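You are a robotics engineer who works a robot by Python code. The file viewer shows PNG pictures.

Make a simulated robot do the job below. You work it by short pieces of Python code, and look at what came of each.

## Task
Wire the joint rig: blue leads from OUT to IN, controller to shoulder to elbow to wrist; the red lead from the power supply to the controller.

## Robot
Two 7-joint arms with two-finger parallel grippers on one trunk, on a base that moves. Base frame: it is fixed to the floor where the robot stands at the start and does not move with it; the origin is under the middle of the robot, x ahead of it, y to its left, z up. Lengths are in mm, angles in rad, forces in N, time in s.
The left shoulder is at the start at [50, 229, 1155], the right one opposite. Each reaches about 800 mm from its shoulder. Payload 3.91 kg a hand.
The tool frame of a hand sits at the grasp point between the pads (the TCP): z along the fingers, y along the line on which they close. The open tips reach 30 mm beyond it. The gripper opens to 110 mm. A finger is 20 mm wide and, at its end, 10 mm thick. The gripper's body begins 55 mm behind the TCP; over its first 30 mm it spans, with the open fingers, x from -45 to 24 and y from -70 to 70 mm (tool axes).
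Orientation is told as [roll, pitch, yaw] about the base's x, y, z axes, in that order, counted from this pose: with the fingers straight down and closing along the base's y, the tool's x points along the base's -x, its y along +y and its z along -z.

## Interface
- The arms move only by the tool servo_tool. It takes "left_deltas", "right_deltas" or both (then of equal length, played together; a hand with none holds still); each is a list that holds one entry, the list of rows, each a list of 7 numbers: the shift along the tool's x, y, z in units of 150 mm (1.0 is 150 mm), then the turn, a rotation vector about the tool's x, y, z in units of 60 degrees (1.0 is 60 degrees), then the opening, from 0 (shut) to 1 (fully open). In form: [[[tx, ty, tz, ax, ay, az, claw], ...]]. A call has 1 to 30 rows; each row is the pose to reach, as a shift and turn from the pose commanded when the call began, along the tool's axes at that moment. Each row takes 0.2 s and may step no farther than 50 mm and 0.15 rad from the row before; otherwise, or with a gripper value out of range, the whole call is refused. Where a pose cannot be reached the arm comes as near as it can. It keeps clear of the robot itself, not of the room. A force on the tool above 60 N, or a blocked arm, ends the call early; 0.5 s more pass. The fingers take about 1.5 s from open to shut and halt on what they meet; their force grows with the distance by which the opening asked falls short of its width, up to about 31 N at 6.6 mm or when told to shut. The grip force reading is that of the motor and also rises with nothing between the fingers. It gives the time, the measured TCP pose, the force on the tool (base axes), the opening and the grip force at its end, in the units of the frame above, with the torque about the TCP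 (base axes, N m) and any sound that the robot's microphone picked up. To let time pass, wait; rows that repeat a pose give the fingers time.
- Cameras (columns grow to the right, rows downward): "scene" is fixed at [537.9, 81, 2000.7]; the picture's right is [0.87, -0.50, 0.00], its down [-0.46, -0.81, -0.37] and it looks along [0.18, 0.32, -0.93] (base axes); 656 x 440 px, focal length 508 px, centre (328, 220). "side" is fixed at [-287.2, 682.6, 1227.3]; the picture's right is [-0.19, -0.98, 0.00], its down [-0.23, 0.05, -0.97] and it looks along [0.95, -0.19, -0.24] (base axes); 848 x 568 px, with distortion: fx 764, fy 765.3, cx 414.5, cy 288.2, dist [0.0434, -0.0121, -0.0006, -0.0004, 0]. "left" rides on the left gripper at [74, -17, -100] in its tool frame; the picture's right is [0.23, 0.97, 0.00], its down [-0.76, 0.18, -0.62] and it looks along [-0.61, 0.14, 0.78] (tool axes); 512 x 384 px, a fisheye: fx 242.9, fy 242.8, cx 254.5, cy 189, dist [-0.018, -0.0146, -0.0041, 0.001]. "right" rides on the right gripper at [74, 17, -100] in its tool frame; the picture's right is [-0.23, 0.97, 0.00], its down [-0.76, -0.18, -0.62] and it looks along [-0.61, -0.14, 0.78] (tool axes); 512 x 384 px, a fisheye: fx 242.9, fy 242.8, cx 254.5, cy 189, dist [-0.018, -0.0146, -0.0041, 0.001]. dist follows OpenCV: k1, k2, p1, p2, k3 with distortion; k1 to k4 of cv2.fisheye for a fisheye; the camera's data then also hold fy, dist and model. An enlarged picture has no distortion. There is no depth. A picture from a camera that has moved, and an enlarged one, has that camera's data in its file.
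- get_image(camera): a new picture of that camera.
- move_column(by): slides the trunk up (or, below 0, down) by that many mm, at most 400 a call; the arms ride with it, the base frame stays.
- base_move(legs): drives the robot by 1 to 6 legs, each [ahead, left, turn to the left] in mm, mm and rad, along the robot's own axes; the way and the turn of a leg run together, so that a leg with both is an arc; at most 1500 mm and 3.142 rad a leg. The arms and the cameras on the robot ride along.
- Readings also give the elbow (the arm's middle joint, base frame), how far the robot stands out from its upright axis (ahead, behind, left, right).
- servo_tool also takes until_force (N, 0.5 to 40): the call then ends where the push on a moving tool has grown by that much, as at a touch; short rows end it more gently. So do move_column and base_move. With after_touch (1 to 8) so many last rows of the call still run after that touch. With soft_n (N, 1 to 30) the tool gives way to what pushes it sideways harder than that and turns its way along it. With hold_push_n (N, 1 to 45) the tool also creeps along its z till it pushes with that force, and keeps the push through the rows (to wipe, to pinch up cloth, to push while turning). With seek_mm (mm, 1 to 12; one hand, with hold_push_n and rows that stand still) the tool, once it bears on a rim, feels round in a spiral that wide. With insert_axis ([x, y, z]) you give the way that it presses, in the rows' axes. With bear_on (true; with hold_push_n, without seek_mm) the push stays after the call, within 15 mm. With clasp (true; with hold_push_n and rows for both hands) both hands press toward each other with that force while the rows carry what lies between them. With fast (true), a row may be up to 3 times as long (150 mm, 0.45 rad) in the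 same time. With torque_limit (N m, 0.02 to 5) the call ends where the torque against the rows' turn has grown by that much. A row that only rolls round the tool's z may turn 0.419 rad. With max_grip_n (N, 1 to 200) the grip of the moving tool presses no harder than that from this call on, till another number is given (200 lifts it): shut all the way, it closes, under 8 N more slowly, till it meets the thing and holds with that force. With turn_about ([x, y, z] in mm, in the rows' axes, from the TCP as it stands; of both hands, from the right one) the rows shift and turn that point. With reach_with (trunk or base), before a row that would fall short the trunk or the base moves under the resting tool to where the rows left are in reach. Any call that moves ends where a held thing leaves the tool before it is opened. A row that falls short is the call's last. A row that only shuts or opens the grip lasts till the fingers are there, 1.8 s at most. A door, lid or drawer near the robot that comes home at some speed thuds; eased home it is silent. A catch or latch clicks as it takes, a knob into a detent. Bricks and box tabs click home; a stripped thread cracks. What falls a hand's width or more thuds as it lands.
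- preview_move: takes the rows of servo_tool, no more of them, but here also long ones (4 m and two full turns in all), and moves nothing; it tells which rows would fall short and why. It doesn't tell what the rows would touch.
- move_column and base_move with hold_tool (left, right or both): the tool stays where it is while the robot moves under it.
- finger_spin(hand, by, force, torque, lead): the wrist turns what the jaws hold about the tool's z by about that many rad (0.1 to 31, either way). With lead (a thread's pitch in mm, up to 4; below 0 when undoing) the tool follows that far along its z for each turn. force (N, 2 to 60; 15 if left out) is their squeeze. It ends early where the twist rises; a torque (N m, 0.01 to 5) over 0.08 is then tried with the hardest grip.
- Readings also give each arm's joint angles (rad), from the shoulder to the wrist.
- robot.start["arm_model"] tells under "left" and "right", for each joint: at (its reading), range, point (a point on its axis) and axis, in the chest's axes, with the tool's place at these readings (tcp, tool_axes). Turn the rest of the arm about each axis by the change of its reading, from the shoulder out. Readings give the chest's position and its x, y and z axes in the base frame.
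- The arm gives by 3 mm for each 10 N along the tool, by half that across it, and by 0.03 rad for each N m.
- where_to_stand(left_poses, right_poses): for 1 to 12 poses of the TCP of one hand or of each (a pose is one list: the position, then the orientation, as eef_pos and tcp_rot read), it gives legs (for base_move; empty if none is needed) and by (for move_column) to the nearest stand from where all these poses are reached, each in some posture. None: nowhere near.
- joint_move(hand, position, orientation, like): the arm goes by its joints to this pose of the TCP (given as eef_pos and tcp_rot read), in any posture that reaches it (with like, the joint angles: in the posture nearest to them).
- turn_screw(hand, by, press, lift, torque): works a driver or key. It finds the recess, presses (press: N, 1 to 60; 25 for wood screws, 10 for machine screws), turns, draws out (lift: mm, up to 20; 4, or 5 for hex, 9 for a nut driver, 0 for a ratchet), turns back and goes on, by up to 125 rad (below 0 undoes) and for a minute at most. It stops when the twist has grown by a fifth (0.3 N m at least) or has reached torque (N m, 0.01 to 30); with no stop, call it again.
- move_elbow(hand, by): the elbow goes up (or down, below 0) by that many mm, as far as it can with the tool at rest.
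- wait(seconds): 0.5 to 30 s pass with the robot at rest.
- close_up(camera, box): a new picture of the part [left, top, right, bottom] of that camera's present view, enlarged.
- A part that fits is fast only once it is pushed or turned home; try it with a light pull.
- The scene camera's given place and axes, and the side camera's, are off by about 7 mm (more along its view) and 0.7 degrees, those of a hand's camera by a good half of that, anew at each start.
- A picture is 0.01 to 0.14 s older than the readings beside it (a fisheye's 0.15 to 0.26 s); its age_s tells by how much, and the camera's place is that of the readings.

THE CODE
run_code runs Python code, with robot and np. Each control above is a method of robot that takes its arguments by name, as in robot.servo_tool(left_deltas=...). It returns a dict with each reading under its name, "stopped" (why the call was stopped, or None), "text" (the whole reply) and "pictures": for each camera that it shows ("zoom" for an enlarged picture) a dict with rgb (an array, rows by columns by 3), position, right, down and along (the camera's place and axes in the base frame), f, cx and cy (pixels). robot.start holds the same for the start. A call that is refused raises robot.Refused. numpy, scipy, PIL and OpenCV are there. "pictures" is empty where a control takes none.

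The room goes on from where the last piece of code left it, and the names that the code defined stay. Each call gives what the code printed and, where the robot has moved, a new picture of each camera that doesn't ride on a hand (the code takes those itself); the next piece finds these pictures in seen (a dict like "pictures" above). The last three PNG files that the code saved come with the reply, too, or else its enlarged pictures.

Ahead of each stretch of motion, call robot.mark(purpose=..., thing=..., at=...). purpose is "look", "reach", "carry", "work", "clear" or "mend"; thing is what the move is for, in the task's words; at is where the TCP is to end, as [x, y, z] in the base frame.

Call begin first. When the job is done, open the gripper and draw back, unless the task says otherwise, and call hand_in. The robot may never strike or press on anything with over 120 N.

Request:
begin()

```text
The code runs in /workdir/runs/start0.
time: 0.0
left_eef_pos: [293.1, 296.1, 1132.1]
left_tcp_rot: [0.002, -0.001, 0.0]
left_wrist_force: [-0.3, -0.2, -0.4]
left_ft_torque: [0.03, 0.04, -0.02]
left_grip_width: 109.9
left_grip_force: 0.1
left_joint angles: [-0.028, 2.047, 0.478, 2.239, -0.93, 1.588, -2.342]
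left_elbow: [70.6, 502.2, 1304.4]
right_eef_pos: [353.4, 12.7, 1039.3]
right_tcp_rot: [0.0, 0.0, 0.001]
right_wrist_force: [-0.5, 0.5, -0.6]
right_ft_torque: [0.02, 0.0, 0.01]
right_grip_width: 110.0
right_grip_force: 0.0
right_joint angles: [1.681, 0.246, -1.44, 1.871, -1.422, 1.688, -1.499]
right_elbow: [351.8, -284.3, 1192.1]
trunk travel left (down, up): [-375.0, 128.0]
robot x, y, heading: [2.1, -1.7, -0.0]
stands out: [413.0, 295.0, 574.0, 337.0]
chest position: [0.0, 0.4, 1156.3]
chest axes: [[1.0, 0.0, 0.0], [0.0, 1.0, 0.0], [0.0, 0.0, 1.0]]
at 0 s; pictures: scene, side
```

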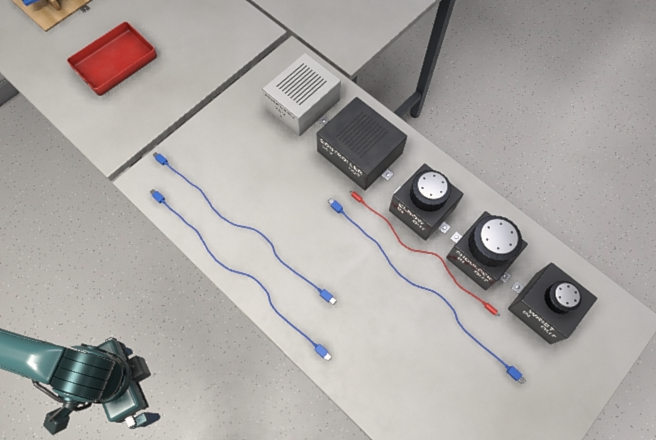

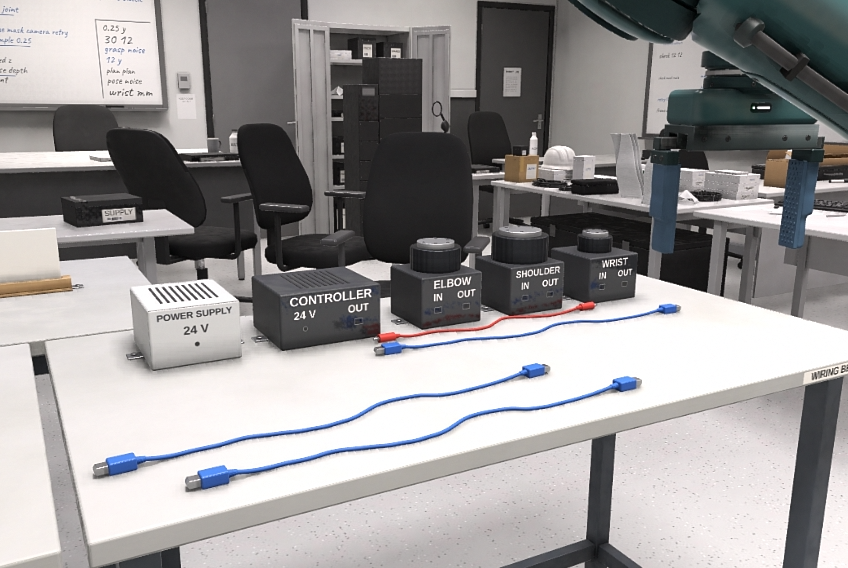

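```python
import numpy as np, cv2, json
from PIL import Image
print(robot.start.keys())
for k,v in robot.start['pictures'].items():
    print(k, {a:(b if a!='rgb' else b.shape) for a,b in v.items()})
print(robot.start['arm_model'])
def save(p,name): Image.fromarray(p['rgb']).save(name)
z=robot.close_up(camera='side',box=[120,260,400,400])
print(z.keys(), z['text'])
p=z['pictures']['zoom']; print({a:(b if a!='rgb' else b.shape) for a,b in p.items()})
save(p,'a.png')
z=robot.close_up(camera='side',box=[380,210,690,370]);save(z['pictures']['zoom'],'b.png')
z=robot.close_up(camera='side',box=[80,420,260,520]);save(z['pictures']['zoom'],'c.png')
```

```text
dict_keys(['stopped', 'text', 'time', 'left_eef_pos', 'left_tcp_rot', 'left_wrist_force', 'left_ft_torque', 'left_grip_width', 'left_grip_force', 'left_joint angles', 'left_elbow', 'right_eef_pos', 'right_tcp_rot', 'right_wrist_force', 'right_ft_torque', 'right_grip_width', 'right_grip_force', 'right_joint angles', 'right_elbow', 'trunk travel left (down, up)', 'robot x, y, heading', 'stands out', 'chest position', 'chest axes', 'pictures', 'arm_model'])
scene {'position': array([ 537.9,   81. , 2000.7]), 'right': array([ 0.8683, -0.496 ,  0.    ]), 'down': array([-0.4605, -0.8062, -0.3714]), 'along': array([ 0.1842,  0.3225, -0.9285]), 'f': 507.5, 'cx': 328.0, 'cy': 220.0, 'age_s': 0.045, 'rgb': (440, 656, 3)}
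right {'position': array([ 277.1,   30.6, 1140.1]), 'right': array([0.2269, 0.9739, 0.0016]), 'down': array([ 0.7613, -0.1783,  0.6233]), 'along': array([ 0.6074, -0.1402, -0.782 ]), 'f': 242.9, 'cx': 254.5, 'cy': 189.0, 'fy': 242.8, 'dist': array([-0.018 , -0.0146, -0.0041,  0.001 ]), 'model': 'fisheye', 'age_s': 0.208, 'rgb': (384, 512, 3)}
left {'position': array([ 217.9,  278.1, 1231.8]), 'right': array([-2.267e-01,  9.739e-01,  8.000e-04]), 'down': array([0.7619, 0.1768, 0.6232]), 'along': array([ 0.6069,  0.142 , -0.782 ]), 'f': 242.9, 'cx': 254.5, 'cy': 189.0, 'fy': 242.8, 'dist': array([-0.018 , -0.0146, -0.0041,  0.001 ]), 'model': 'fisheye', 'age_s': 0.242, 'rgb': (384, 512, 3)}
side {'position': array([-287.2,  682.6, 1227.3]), 'right': array([-0.1946, -0.9809,  0.    ]), 'down': array([-0.2345,  0.0465, -0.971 ]), 'along': array([ 0.9524, -0.1889, -0.2391]), 'f': 764.0, 'cx': 414.5, 'cy': 288.2, 'fy': 765.3, 'dist': array([ 0.0434, -0.0121, -0.0006, -0.0004,  0.    ]), 'model': 'radial', 'age_s': 0.019, 'rgb': (568, 848, 3)}
{'left': {'at': [-0.0281, 2.04692, 0.47874, 2.23978, -0.93009, 1.58808, -2.34223], 'range': [[-1.15192, 2.96706], [-0.40143, 2.56563], [-2.56563, 2.56563], [0.03491, 2.51327], [-2.86234, 2.86234], [-2.00713, 2.00713], [-3.00197, 3.00197]], 'point': [[50.0, 164.6, 0.0], [50.0, 229.0, 0.0], [51.2, 311.7, 42.6], [72.0, 500.3, 149.7], [150.2, 442.8, 163.3], [292.4, 296.6, 166.9], [292.4, 296.6, 111.9]], 'axis': [[0.0, -1.0, 0.0], [0.9996, 0.0, -0.0281], [-0.0129, -0.8888, -0.4581], [0.4382, 0.4068, -0.8016], [-0.6971, 0.7168, -0.0173], [0.7169, 0.6972, 0.0], [-0.0001, 0.0001, 1.0]], 'slides': [False, False, False, False, False, False, False], 'tcp': [292.5, 296.6, -23.1], 'tool_axes': [[-1.0, 0.0, -0.0001], [0.0, 1.0, -0.0001], [0.0001, -0.0001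, -1.0]]}, 'right': {'at': [1.6804, 0.24539, -1.44042, 1.87099, -1.42209, 1.68773, -1.49959], 'range': [[-1.15192, 2.96706], [-0.40143, 2.56563], [-2.56563, 2.56563], [0.03491, 2.51327], [-2.86234, 2.86234], [-2.00713, 2.00713], [-3.00197, 3.00197]], 'point': [[50.0, -164.6, 0.0], [50.0, -229.0, 0.0], [139.7, -251.6, 9.9], [353.4, -285.1, 36.0], [366.4, -188.9, 50.2], [352.1, 13.2, 74.1], [352.2, 13.2, 19.1]], 'axis': [[0.0, -1.0, 0.0], [0.1093, 0.0, -0.994], [0.9642, -0.2429, 0.1061], [-0.1398, -0.1261, 0.9821], [-0.0701, 0.9906, 0.1173], [-0.9975, -0.0705, -0.0001], [0.0001, 0.0007, -1.0]], 'slides': [False, False, False, False, False, False, False], 'tcp': [352.2, 13.3, -115.9], 'tool_axes': [[-1.0, 0.0007, -0.0001], [0.0007, 1.0, 0.0007], [0.0001, 0.0007, -1.0]]}}
dict_keys(['stopped', 'text', '3.05 times; it has an f, cx and cy of its own', 'pictures']) 3.05 times; it has an f, cx and cy of its own
{'position': array([-287.2,  682.6, 1227.3]), 'right': array([-0.1946, -0.9809,  0.    ]), 'down': array([-0.2345,  0.0465, -0.971 ]), 'along': array([ 0.9524, -0.1889, -0.2391]), 'f': 2329.3, 'cx': 892.0, 'cy': 158.7, 'age_s': 0.019, 'rgb': (572, 848, 3)}
at 0 s; pictures: a.png, b.png, c.png
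```

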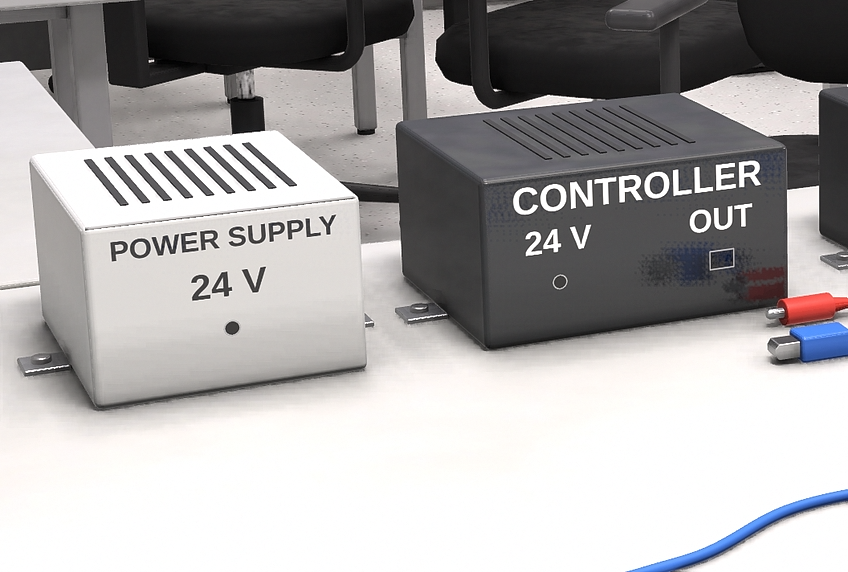

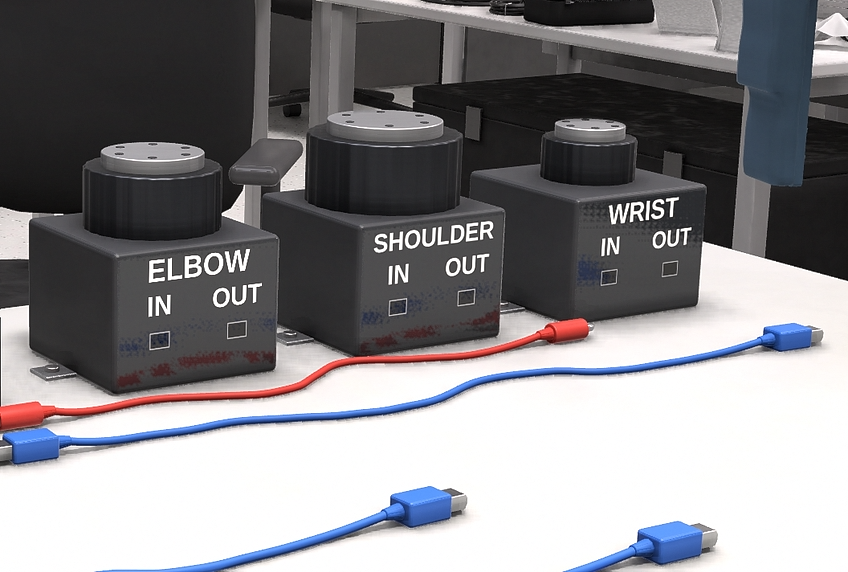

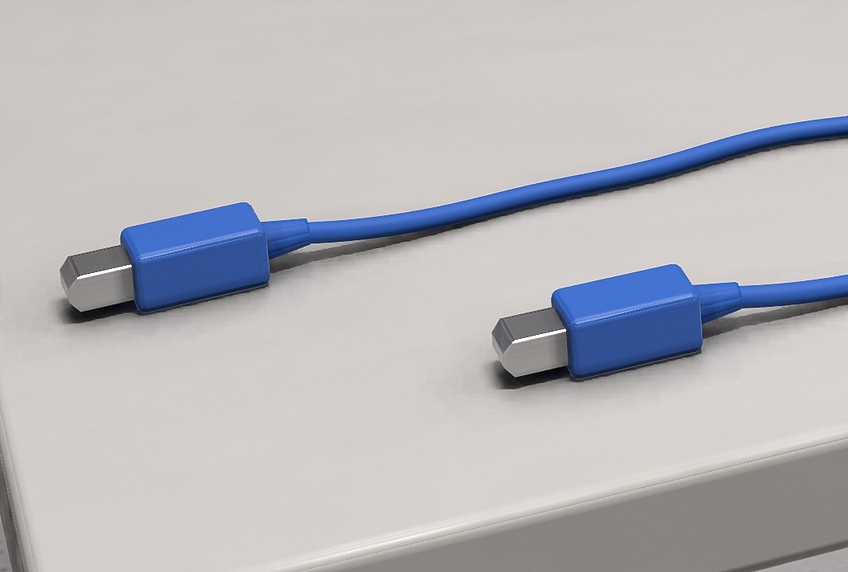

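```python
Z={}
def zoom(cam,box,name=None):
    p=robot.close_up(camera=cam,box=box)['pictures']['zoom']
    if name: save(p,name+'.png'); Z[name]=p
    return p
zoom('scene',[250,40,430,210],'s1')
zoom('scene',[380,150,610,350],'s2')
l=robot.get_image(camera='left')['pictures']['left']; r=robot.get_image(camera='right')['pictures']['right']
Image.fromarray(np.hstack([l['rgb'],r['rgb']])).save('h.png')
```

```text
at 0 s; pictures: s1.png, s2.png, h.png
```

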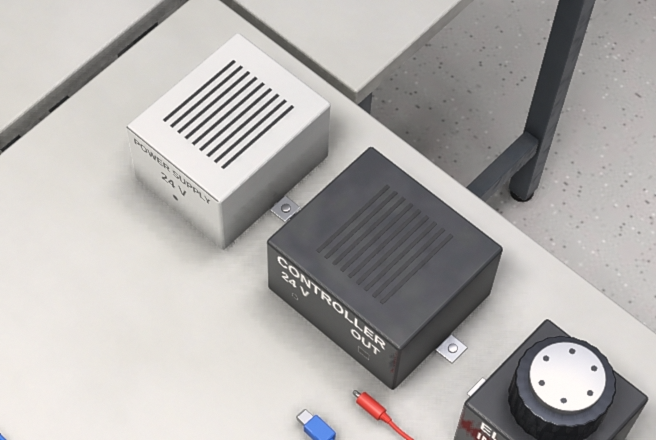

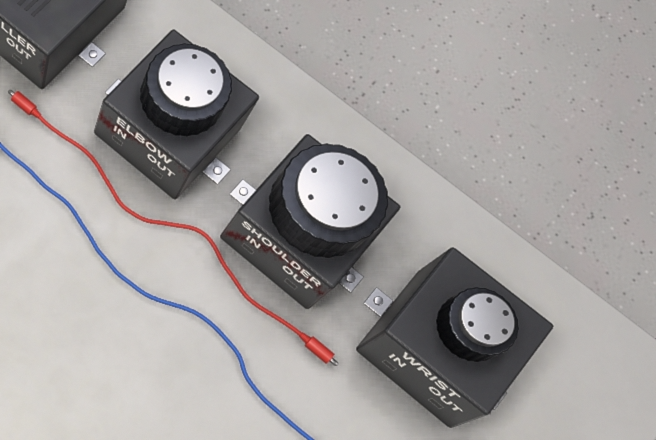

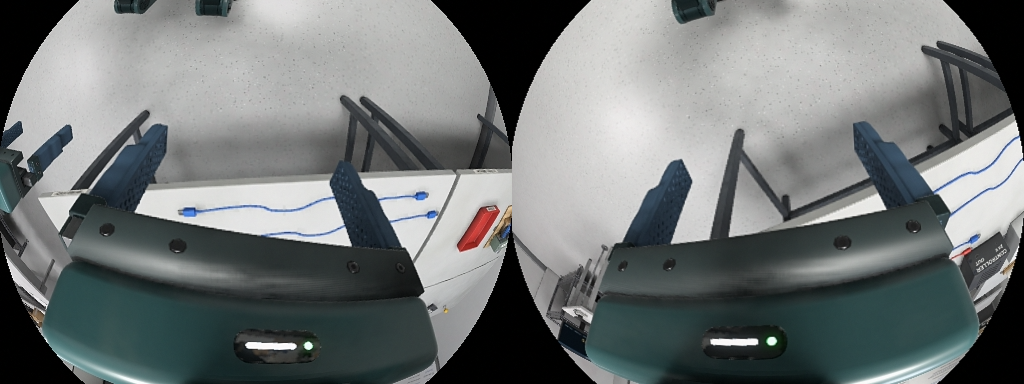

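```python
zoom('side',[125,275,266,369],'d_ps')
zoom('side',[250,262,391,356],'d_ct')
zoom('side',[385,240,526,334],'d_el')
```

```text
at 0 s; pictures: d_ps.png, d_ct.png, d_el.png
```

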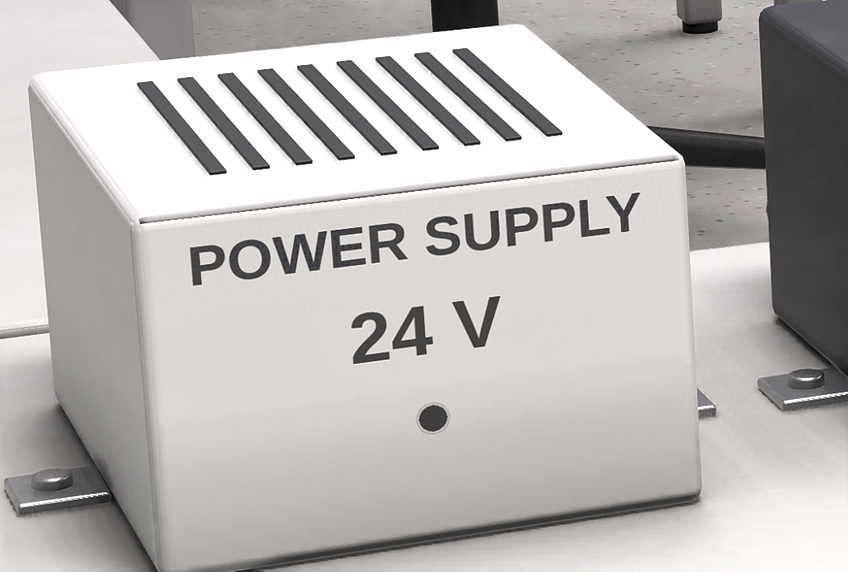

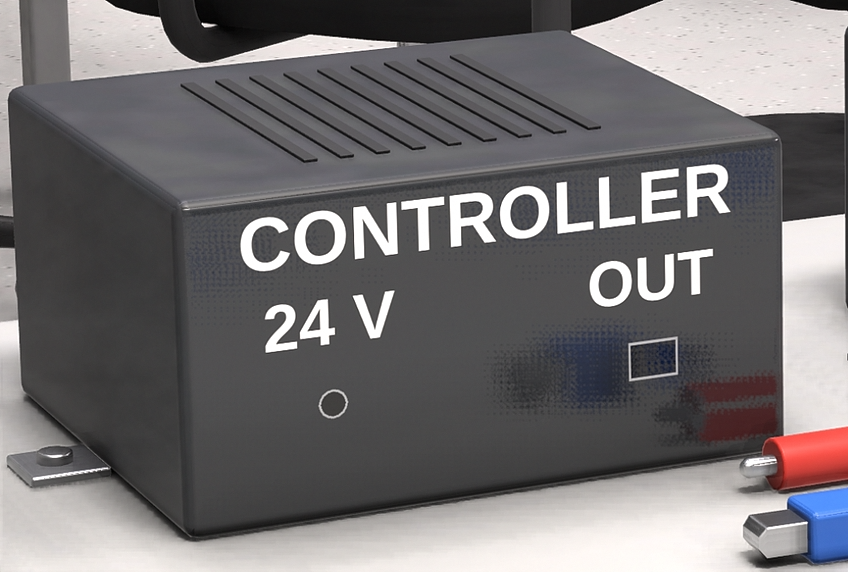

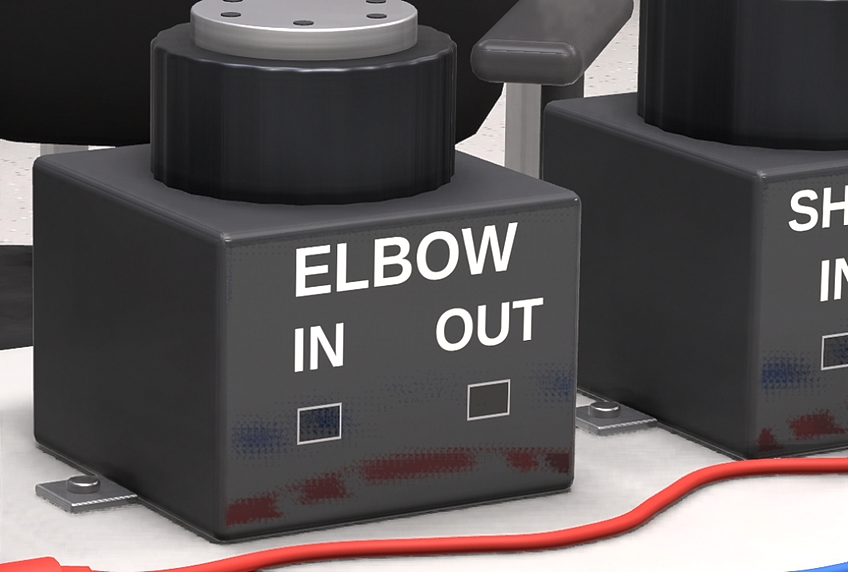

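```python
zoom('side',[500,230,641,324],'d_sw')
zoom('side',[510,330,651,424],'d_p2')
zoom('side',[560,260,701,354],'d_p3')
```

```text
at 0 s; pictures: d_sw.png, d_p2.png, d_p3.png
```

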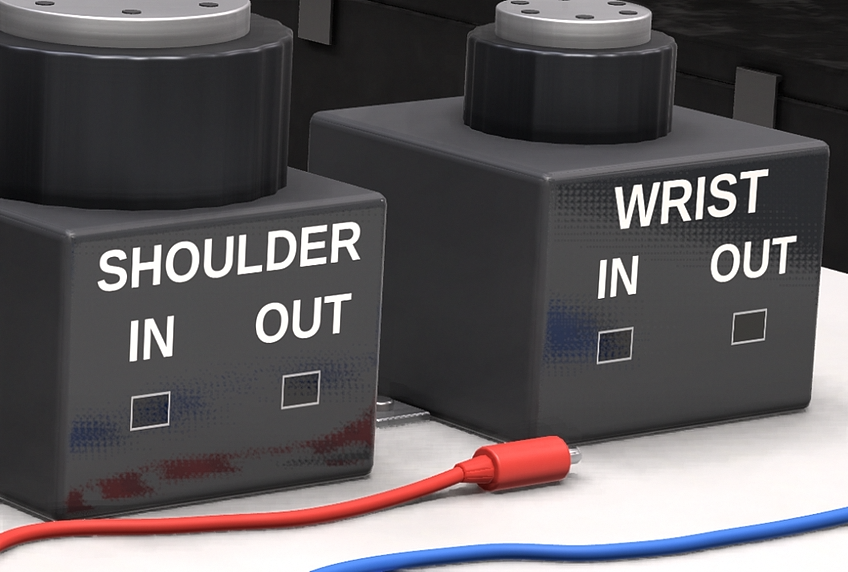

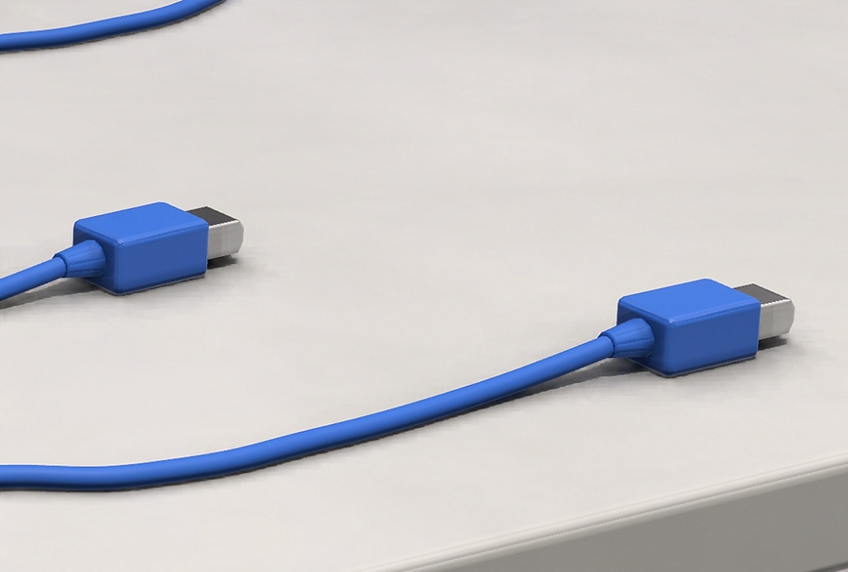

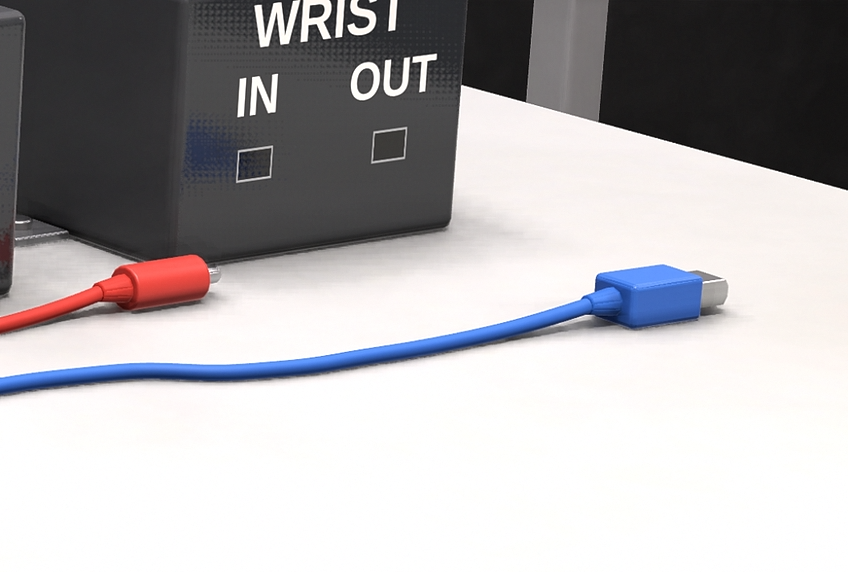

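```python
zoom('scene',[255,60,365,134],'e_ps')
zoom('scene',[305,140,415,214],'e_ct')
zoom('scene',[380,175,490,249],'e_el')
```

```text
at 0 s; pictures: e_ps.png, e_ct.png, e_el.png
```

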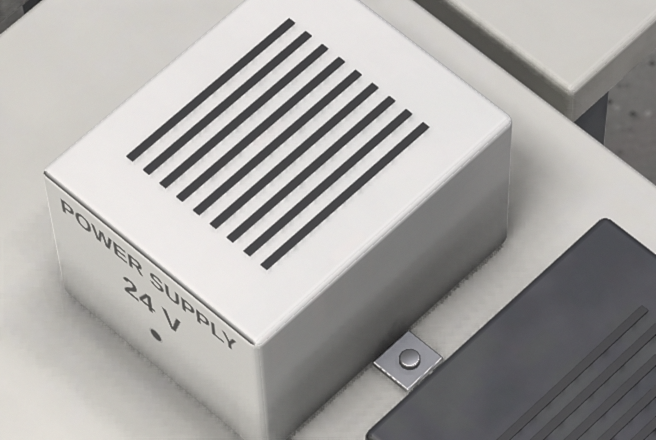

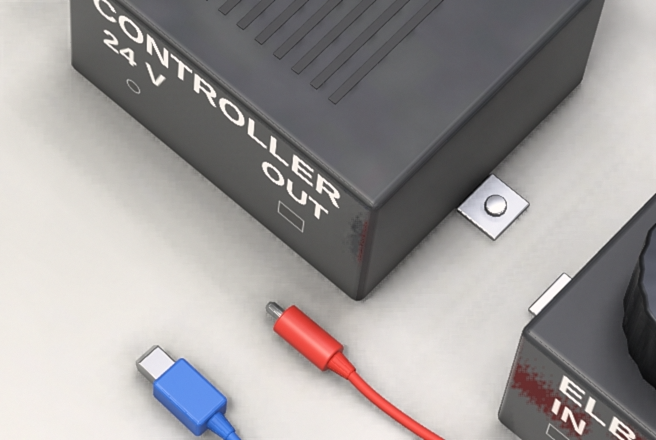

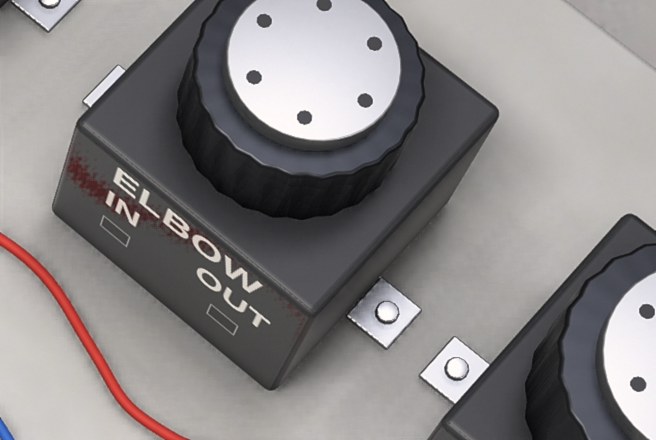

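```python
zoom('scene',[430,245,540,319],'e_sh')
zoom('scene',[480,290,590,390],'e_wr')
zoom('scene',[270,280,390,370],'e_p2')
```

```text
at 0 s; pictures: e_sh.png, e_wr.png, e_p2.png
```

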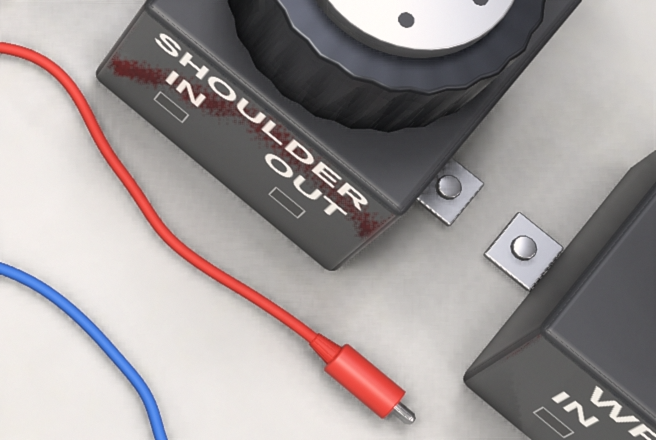

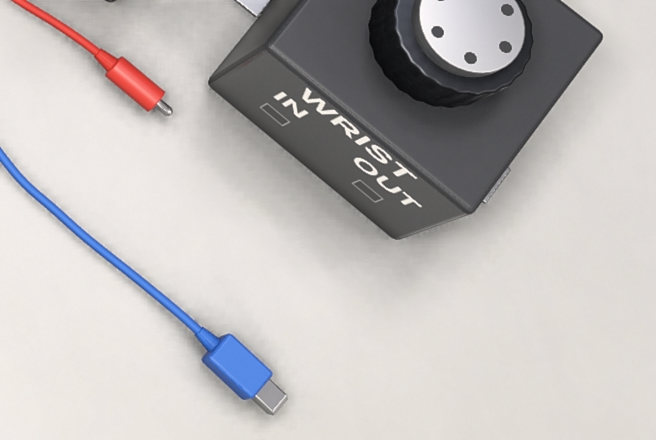

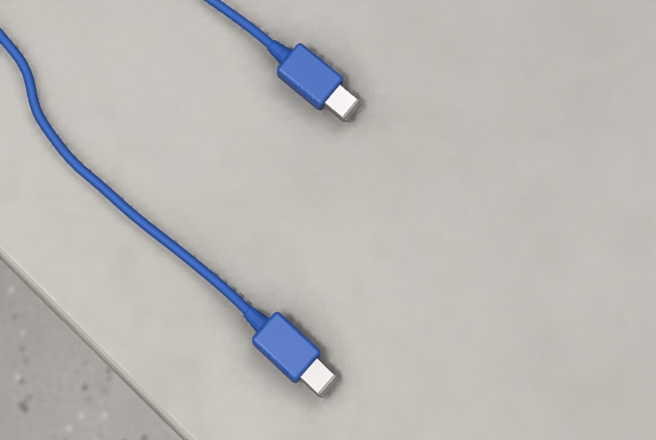

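```python
zoom('scene',[110,140,220,214],'e_p1')
zoom('side',[85,430,245,510],'d_p1')
zoom('side',[340,300,481,394],'d_p4')
```

```text
at 0 s; pictures: e_p1.png, d_p1.png, d_p4.png
```

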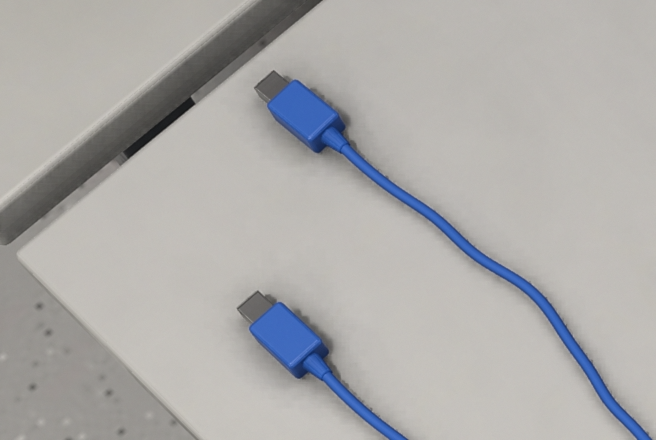

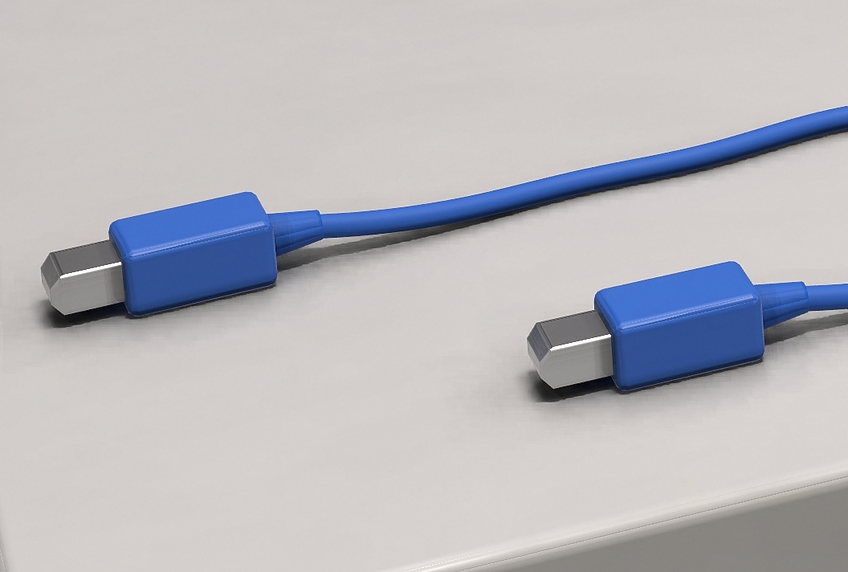

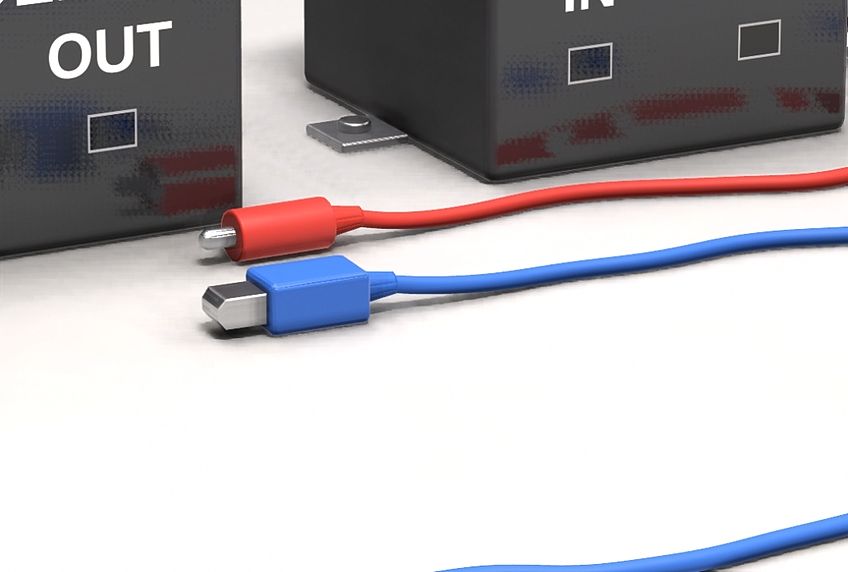

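```python
from scipy.spatial.transform import Rotation as Rot
from scipy.optimize import least_squares
def camR(p): return np.array([p['right'],p['down'],p['along']]).T
def ray(p,uv):
    u,v=uv; f=p['f']; fy=p.get('fy',f); m=p.get('model')
    K=np.array([[f,0,p['cx']],[0,fy,p['cy']],[0,0,1.]])
    pt=np.array([[[u,v]]],float)
    if m=='fisheye':
        x=np.array([(u-p['cx'])/f,(v-p['cy'])/fy]); td=np.linalg.norm(x); k=p['dist']; t=td
        for _ in range(30): t=td/(1+k[0]*t**2+k[1]*t**4+k[2]*t**6+k[3]*t**8)
        d=np.r_[x/max(td,1e-9)*np.sin(t),np.cos(t)]
    elif m=='radial':
        x=cv2.undistortPoints(pt,K,np.array(p['dist']))[0,0]; d=np.r_[x,1]
    else: d=np.array([(u-p['cx'])/f,(v-p['cy'])/fy,1])
    d=camR(p)@d
    return np.array(p['position'],float),d/np.linalg.norm(d)
def proj(p,X):
    X=np.atleast_2d(np.array(X,float)); c=(X-p['position'])@camR(p); f=p['f']; fy=p.get('fy',f); m=p.get('model')
    if m=='fisheye':
        r=np.hypot(c[:,0],c[:,1]); t=np.arctan2(r,c[:,2]); k=p['dist']
        td=t*(1+k[0]*t**2+k[1]*t**4+k[2]*t**6+k[3]*t**8); x=c[:,:2]*(td/np.maximum(r,1e-9))[:,None]
    else:
        x=c[:,:2]/c[:,2:]
        if m=='radial':
            k1,k2,p1,p2,k3=p['dist']; r2=(x**2).sum(1); s=1+k1*r2+k2*r2**2+k3*r2**3
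            x=np.c_[x[:,0]*s+2*p1*x[:,0]*x[:,1]+p2*(r2+2*x[:,0]**2), x[:,1]*s+p1*(r2+2*x[:,1]**2)+2*p2*x[:,0]*x[:,1]]
    return np.squeeze(np.c_[x[:,0]*f+p['cx'],x[:,1]*fy+p['cy']])
def tri(rays):
    A=np.zeros((3,3));b=np.zeros(3)
    for o,d in rays:
        M=np.eye(3)-np.outer(d,d);A+=M;b+=M@o
    X=np.linalg.solve(A,b)
    return X,[float(np.linalg.norm(np.cross(X-o,d))) for o,d in rays]
def onz(p,uv,z):
    o,d=ray(p,uv); return o+d*(z-o[2])/d[2]
np.set_printoptions(precision=2,suppress=True,linewidth=160)
obs={
'ps':[('d_ps',(433,418)),('e_ps',(156,335))],
'c24':[('d_ct',(333,404)),('e_ct',(133.5,86.5))],
'cout':[('d_ct',(653,359)),('e_ct',(290.5,216.5))],
'ein':[('d_el',(319.5,424)),('e_el',(115,231))],
'eout':[('d_el',(489,400)),('e_el',(222.5,320))],
'sin':[('d_sw',(150,412)),('e_sh',(171,107))],
'sout':[('d_sw',(301,389)),('e_sh',(287,203))],
'win':[('d_sw',(615,345)),('e_wr',(274.5,114.5))],
'wout':[('d_sw',(749,326.5)),('e_wr',(367,191))],
'ps_tl':[('d_ps',(135,222)),('e_ps',(44,174))],
'ps_tr':[('d_ps',(682,158)),('e_ps',(258,344))],
'ct_tr':[('d_ct',(778,139)),('e_ct',(374,206))],
'ct_bl':[('d_ct',(192,539)),('e_ct',(73,68))],
'el_bl':[('d_el',(221,541)),('e_el',(53,209))],
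'el_br':[('d_el',(573,489)),('e_el',(273,389))],
'el_tl':[('d_el',(225,238)),('e_el',(79,123))],
'el_tr':[('d_el',(579,195)),('e_el',(311,314))],
'wr_br':[('d_sw',(810,408)),('e_wr',(396,239))],
'wr_tr':[('d_sw',(828,144)),('e_wr',(471,212))],
'wr_tl':[('d_sw',(545,176)),('e_wr',(271,47))],
'el_screw':[('d_el',(600,406)),('e_el',(456,368))],
'A_L':[('d_p1',(678,286)),('e_p1',(284,332))],
'B_L':[('d_p1',(186,220)),('e_p1',(302,110))],
'A_R':[('d_p2',(688,299)),('e_p2',(286,346))],
'B_R':[('d_p2',(140,221)),('e_p2',(310,75))],
'C_L':[('d_p4',(307,270)),('e_ct',(190,394))],
'C_R':[('d_p3',(648,276)),('e_wr',(238,366))],
'R_L':[('d_p4',(282,227)),('e_ct',(308,338))],
'R_R':[('d_p3',(163,280)),('e_sh',(364,382))],
'corner':[('e_p1',(18,256))],
}
P={}
for k,o in obs.items():
    if len(o)>1:
        X,e=tri([ray(Z[n],uv) for n,uv in o]);P[k]=X;print(k,X,np.round(e,1))
```

```text
ps [797.26 781.11 886.64] [3.1 3.1]
c24 [845.78 625.3  885.67] [3.1 3.1]
cout [872.01 540.23 885.37] [3. 3.]
ein [915.41 401.06 884.61] [2.8 2.8]
eout [931.84 347.85 884.41] [2.8 2.8]
sin [968.02 230.56 883.81] [2.5 2.5]
sout [984.21 177.3  884.19] [2.5 2.5]
win [1020.4    59.99  883.76] [2.1 2.1]
wout [1036.72    6.93  883.47] [2. 2.]
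ps_tl [780.45 841.2  942.03] [3.7 3.7]
ps_tr [818.89 721.66 941.59] [2.7 2.7]
ct_tr [886.25 504.79 940.23] [2.3 2.3]
ct_bl [836.17 661.75 854.84] [3.7 3.7]
el_bl [908.65 430.53 854.37] [2.7 2.7]
el_br [943.76 319.62 853.33] [2.1 2.1]
el_tl [908.69 429.78 940.71] [2.5 2.5]
el_tr [942.19 319.8  940.71] [2.5 2.5]
wr_br [1047.91  -21.63  852.46] [1.7 1.7]
wr_tr [1047.74  -21.34  939.52] [1.7 1.7]
wr_tl [1015.23   88.38  939.75] [2.7 2.7]
el_screw [1011.59  290.62  858.15] [3.3 3.3]
A_L [432.28 739.74 869.91] [3.4 3.4]
B_L [478.77 833.32 869.35] [4. 4.]
A_R [599.86 218.46 865.39] [3.5 3.5]
B_R [669.89 320.36 865.83] [3.7 3.7]
C_L [800.68 499.43 866.79] [3.9 3.9]
C_R [937.   -29.44 864.92] [2.5 2.5]
R_L [856.7  497.88 861.18] [2.7 2.7]
R_R [977.8  107.54 859.94] [2.3 2.3]
at 0 s; pictures: none, as the robot has not moved
```

```python
zoom('side',[580,0,848,270],'g1')
zoom('scene',[20,330,185,440],'g2')
zoom('side',[630,130,848,270],'g3')
```

```text
at 0 s; pictures: g1.png, g2.png, g3.png
```

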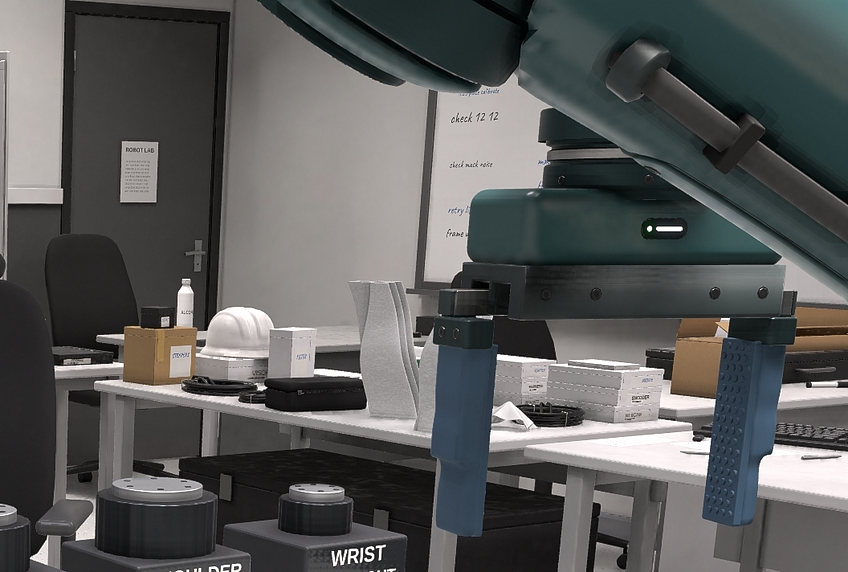

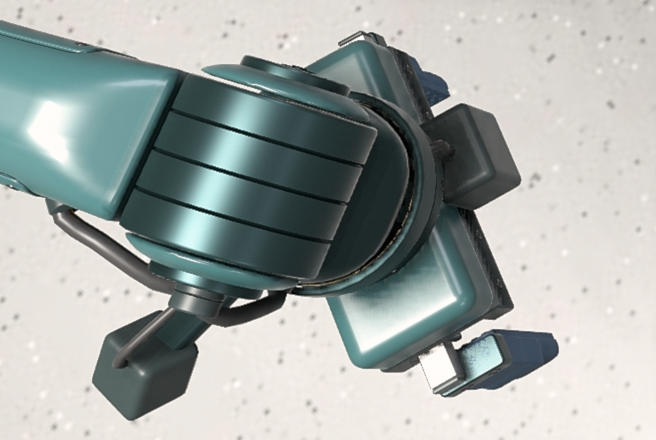

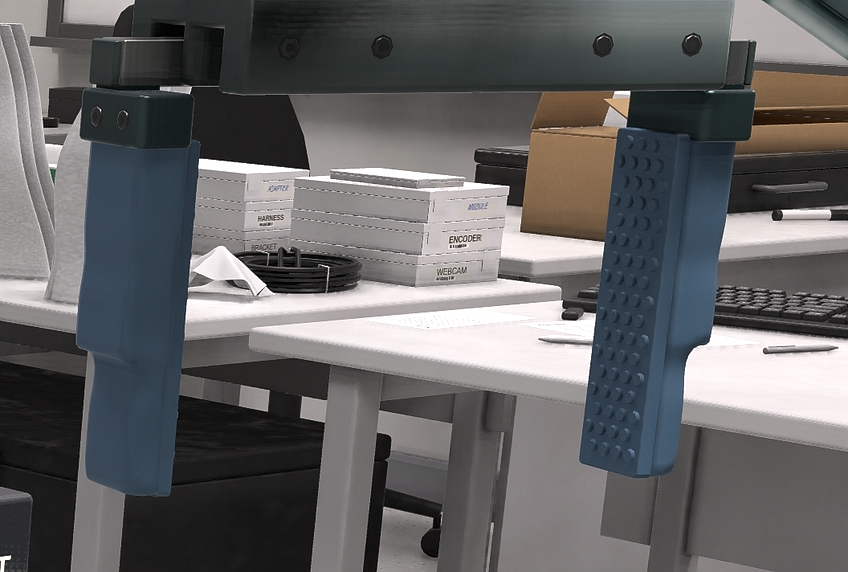

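```python
zoom('left',[0,60,200,210],'hl1')
zoom('left',[60,0,300,120],'hl2')
zoom('left',[100,90,460,260],'hl3')
```

```text
at 0 s; pictures: hl1.png, hl2.png, hl3.png
```

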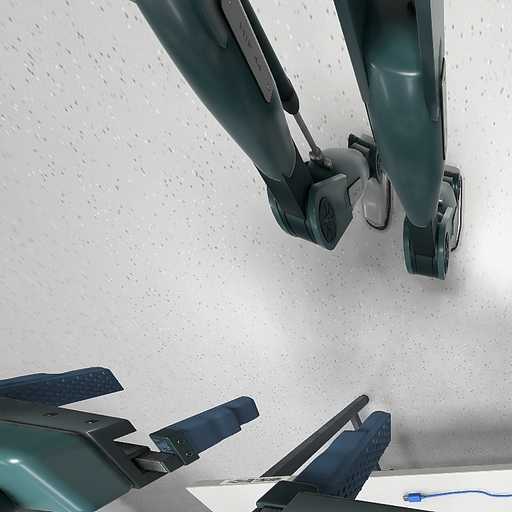

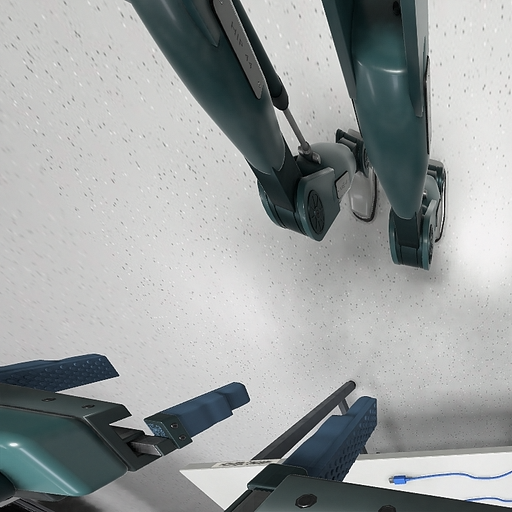

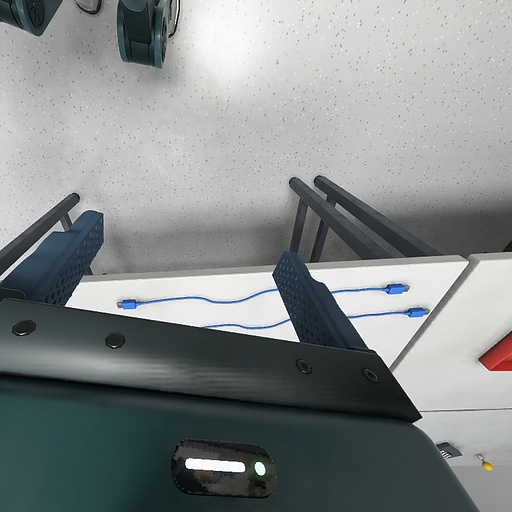

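```python
R0=np.diag([-1.,1,-1])
def rot2R(rpy): return Rot.from_euler('xyz',rpy).as_matrix()@R0
def R2rot(R): return Rot.from_matrix(R@R0.T).as_euler('xyz')
S=robot.start
def tool(h,s=None):
    s=s or S
    return np.array(s[h+'_eef_pos'],float),rot2R(s[h+'_tcp_rot'])
def overlay(p,segs,name,scale=1,pts=None):
    im=cv2.resize(p['rgb'],None,fx=scale,fy=scale,interpolation=cv2.INTER_CUBIC).copy()
    for a,b,*c in segs:
        X=np.linspace(a,b,8); uv=(proj(p,X)+0.5)*scale-0.5
        if np.abs(uv).max()<1e4: cv2.polylines(im,[np.round(uv*16).astype(np.int32)],False,c[0] if c else (255,255,0),1,cv2.LINE_AA,4)
    if name: Image.fromarray(im).save(name)
    return im
def boxsegs(o,R,xs,ys,zs,col=(255,255,0)):
    C=[(i,j,k) for i in (0,1) for j in (0,1) for k in (0,1)]
    f=lambda c:o+R@np.array([xs[c[0]],ys[c[1]],zs[c[2]]])
    return [(f(a),f(b),col) for a in C for b in C if a<b and sum(abs(np.array(a)-b))==1]
def fingersegs(o,R,w): return boxsegs(o,R,(-10,10),(w/2,w/2+10),(5,30))+boxsegs(o,R,(-10,10),(-w/2-10,-w/2),(5,30))
for n in ['hl1','hl3']: print({a:b for a,b in Z[n].items() if a!='rgb'})
ims=[]
for h,boxes in (('left',([115,110,195,190],[310,140,390,220])),('right',([115,140,195,220],[320,105,400,185]))):
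    row=[]
    for i,b in enumerate(boxes):
        p=zoom(h,b); Z[f'f_{h}{i}']=p
        row.append(overlay(p,fingersegs(*tool(h),110),None))
    Image.fromarray(np.hstack(row)).save(f'f_{h}.png')
overlay(Z['g3'],fingersegs(*tool('right'),110),'o.png')
```

```text
{'position': array([ 217.9,  278.1, 1231.8]), 'right': array([-0.23,  0.97,  0.  ]), 'down': array([0.76, 0.18, 0.62]), 'along': array([ 0.61,  0.14, -0.78]), 'f': 221.8, 'cx': 475.5, 'cy': 475.5, 'age_s': 0.242}
{'position': array([ 217.9,  278.1, 1231.8]), 'right': array([-0.23,  0.97,  0.  ]), 'down': array([0.76, 0.18, 0.62]), 'along': array([ 0.61,  0.14, -0.78]), 'f': 240.4, 'cx': 195.3, 'cy': 280.5, 'age_s': 0.242}
at 0 s; pictures: f_left.png, f_right.png, o.png
```

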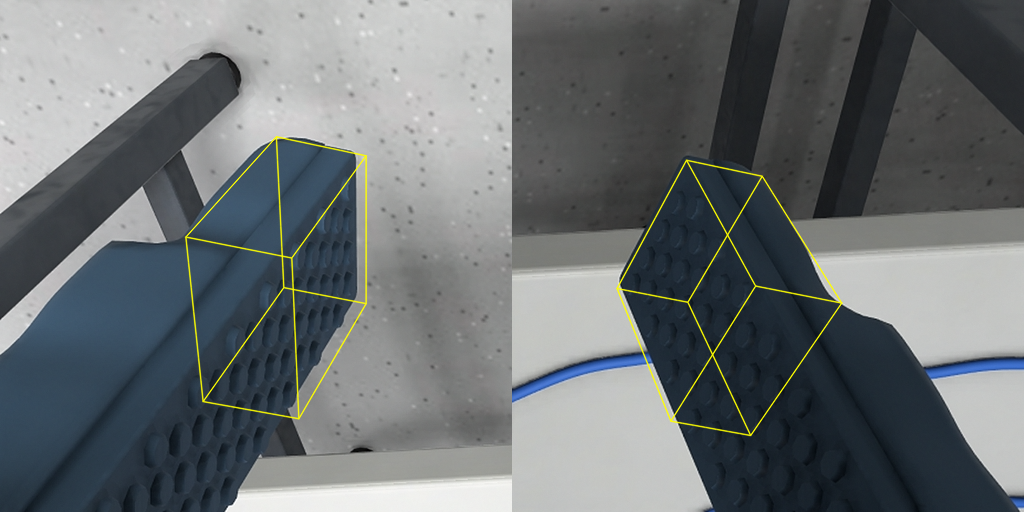

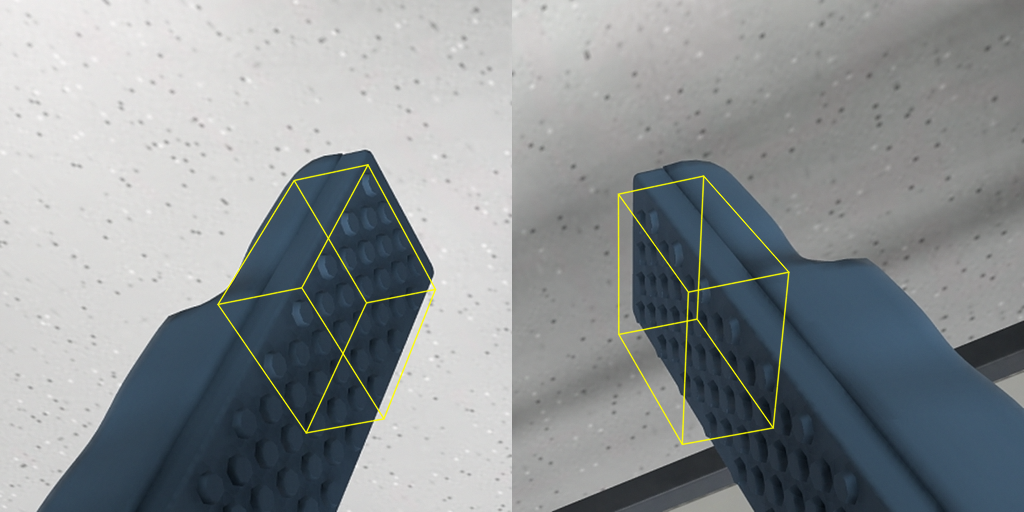

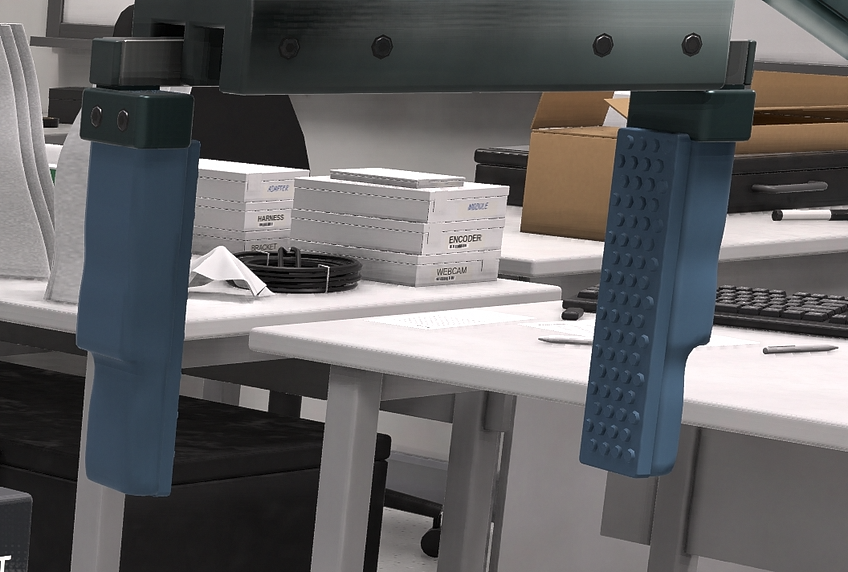

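```python
o,R=tool('left')
sg=fingersegs(o,R,110)+boxsegs(o,R,(-24,24),(-60,60),(-85,-55),(255,0,0))
overlay(Z['g3'],sg,'o.png')
p=zoom('scene',[85,340,175,440],'g4'); overlay(p,sg,'o2.png',scale=1.5)
overlay(Z['g1'],sg+boxsegs(o,R,(60,88),(-31,-3),(-114,-86),(0,255,0)),'o3.png')
```

```text
at 0 s; pictures: g4.png, o2.png, o3.png
```

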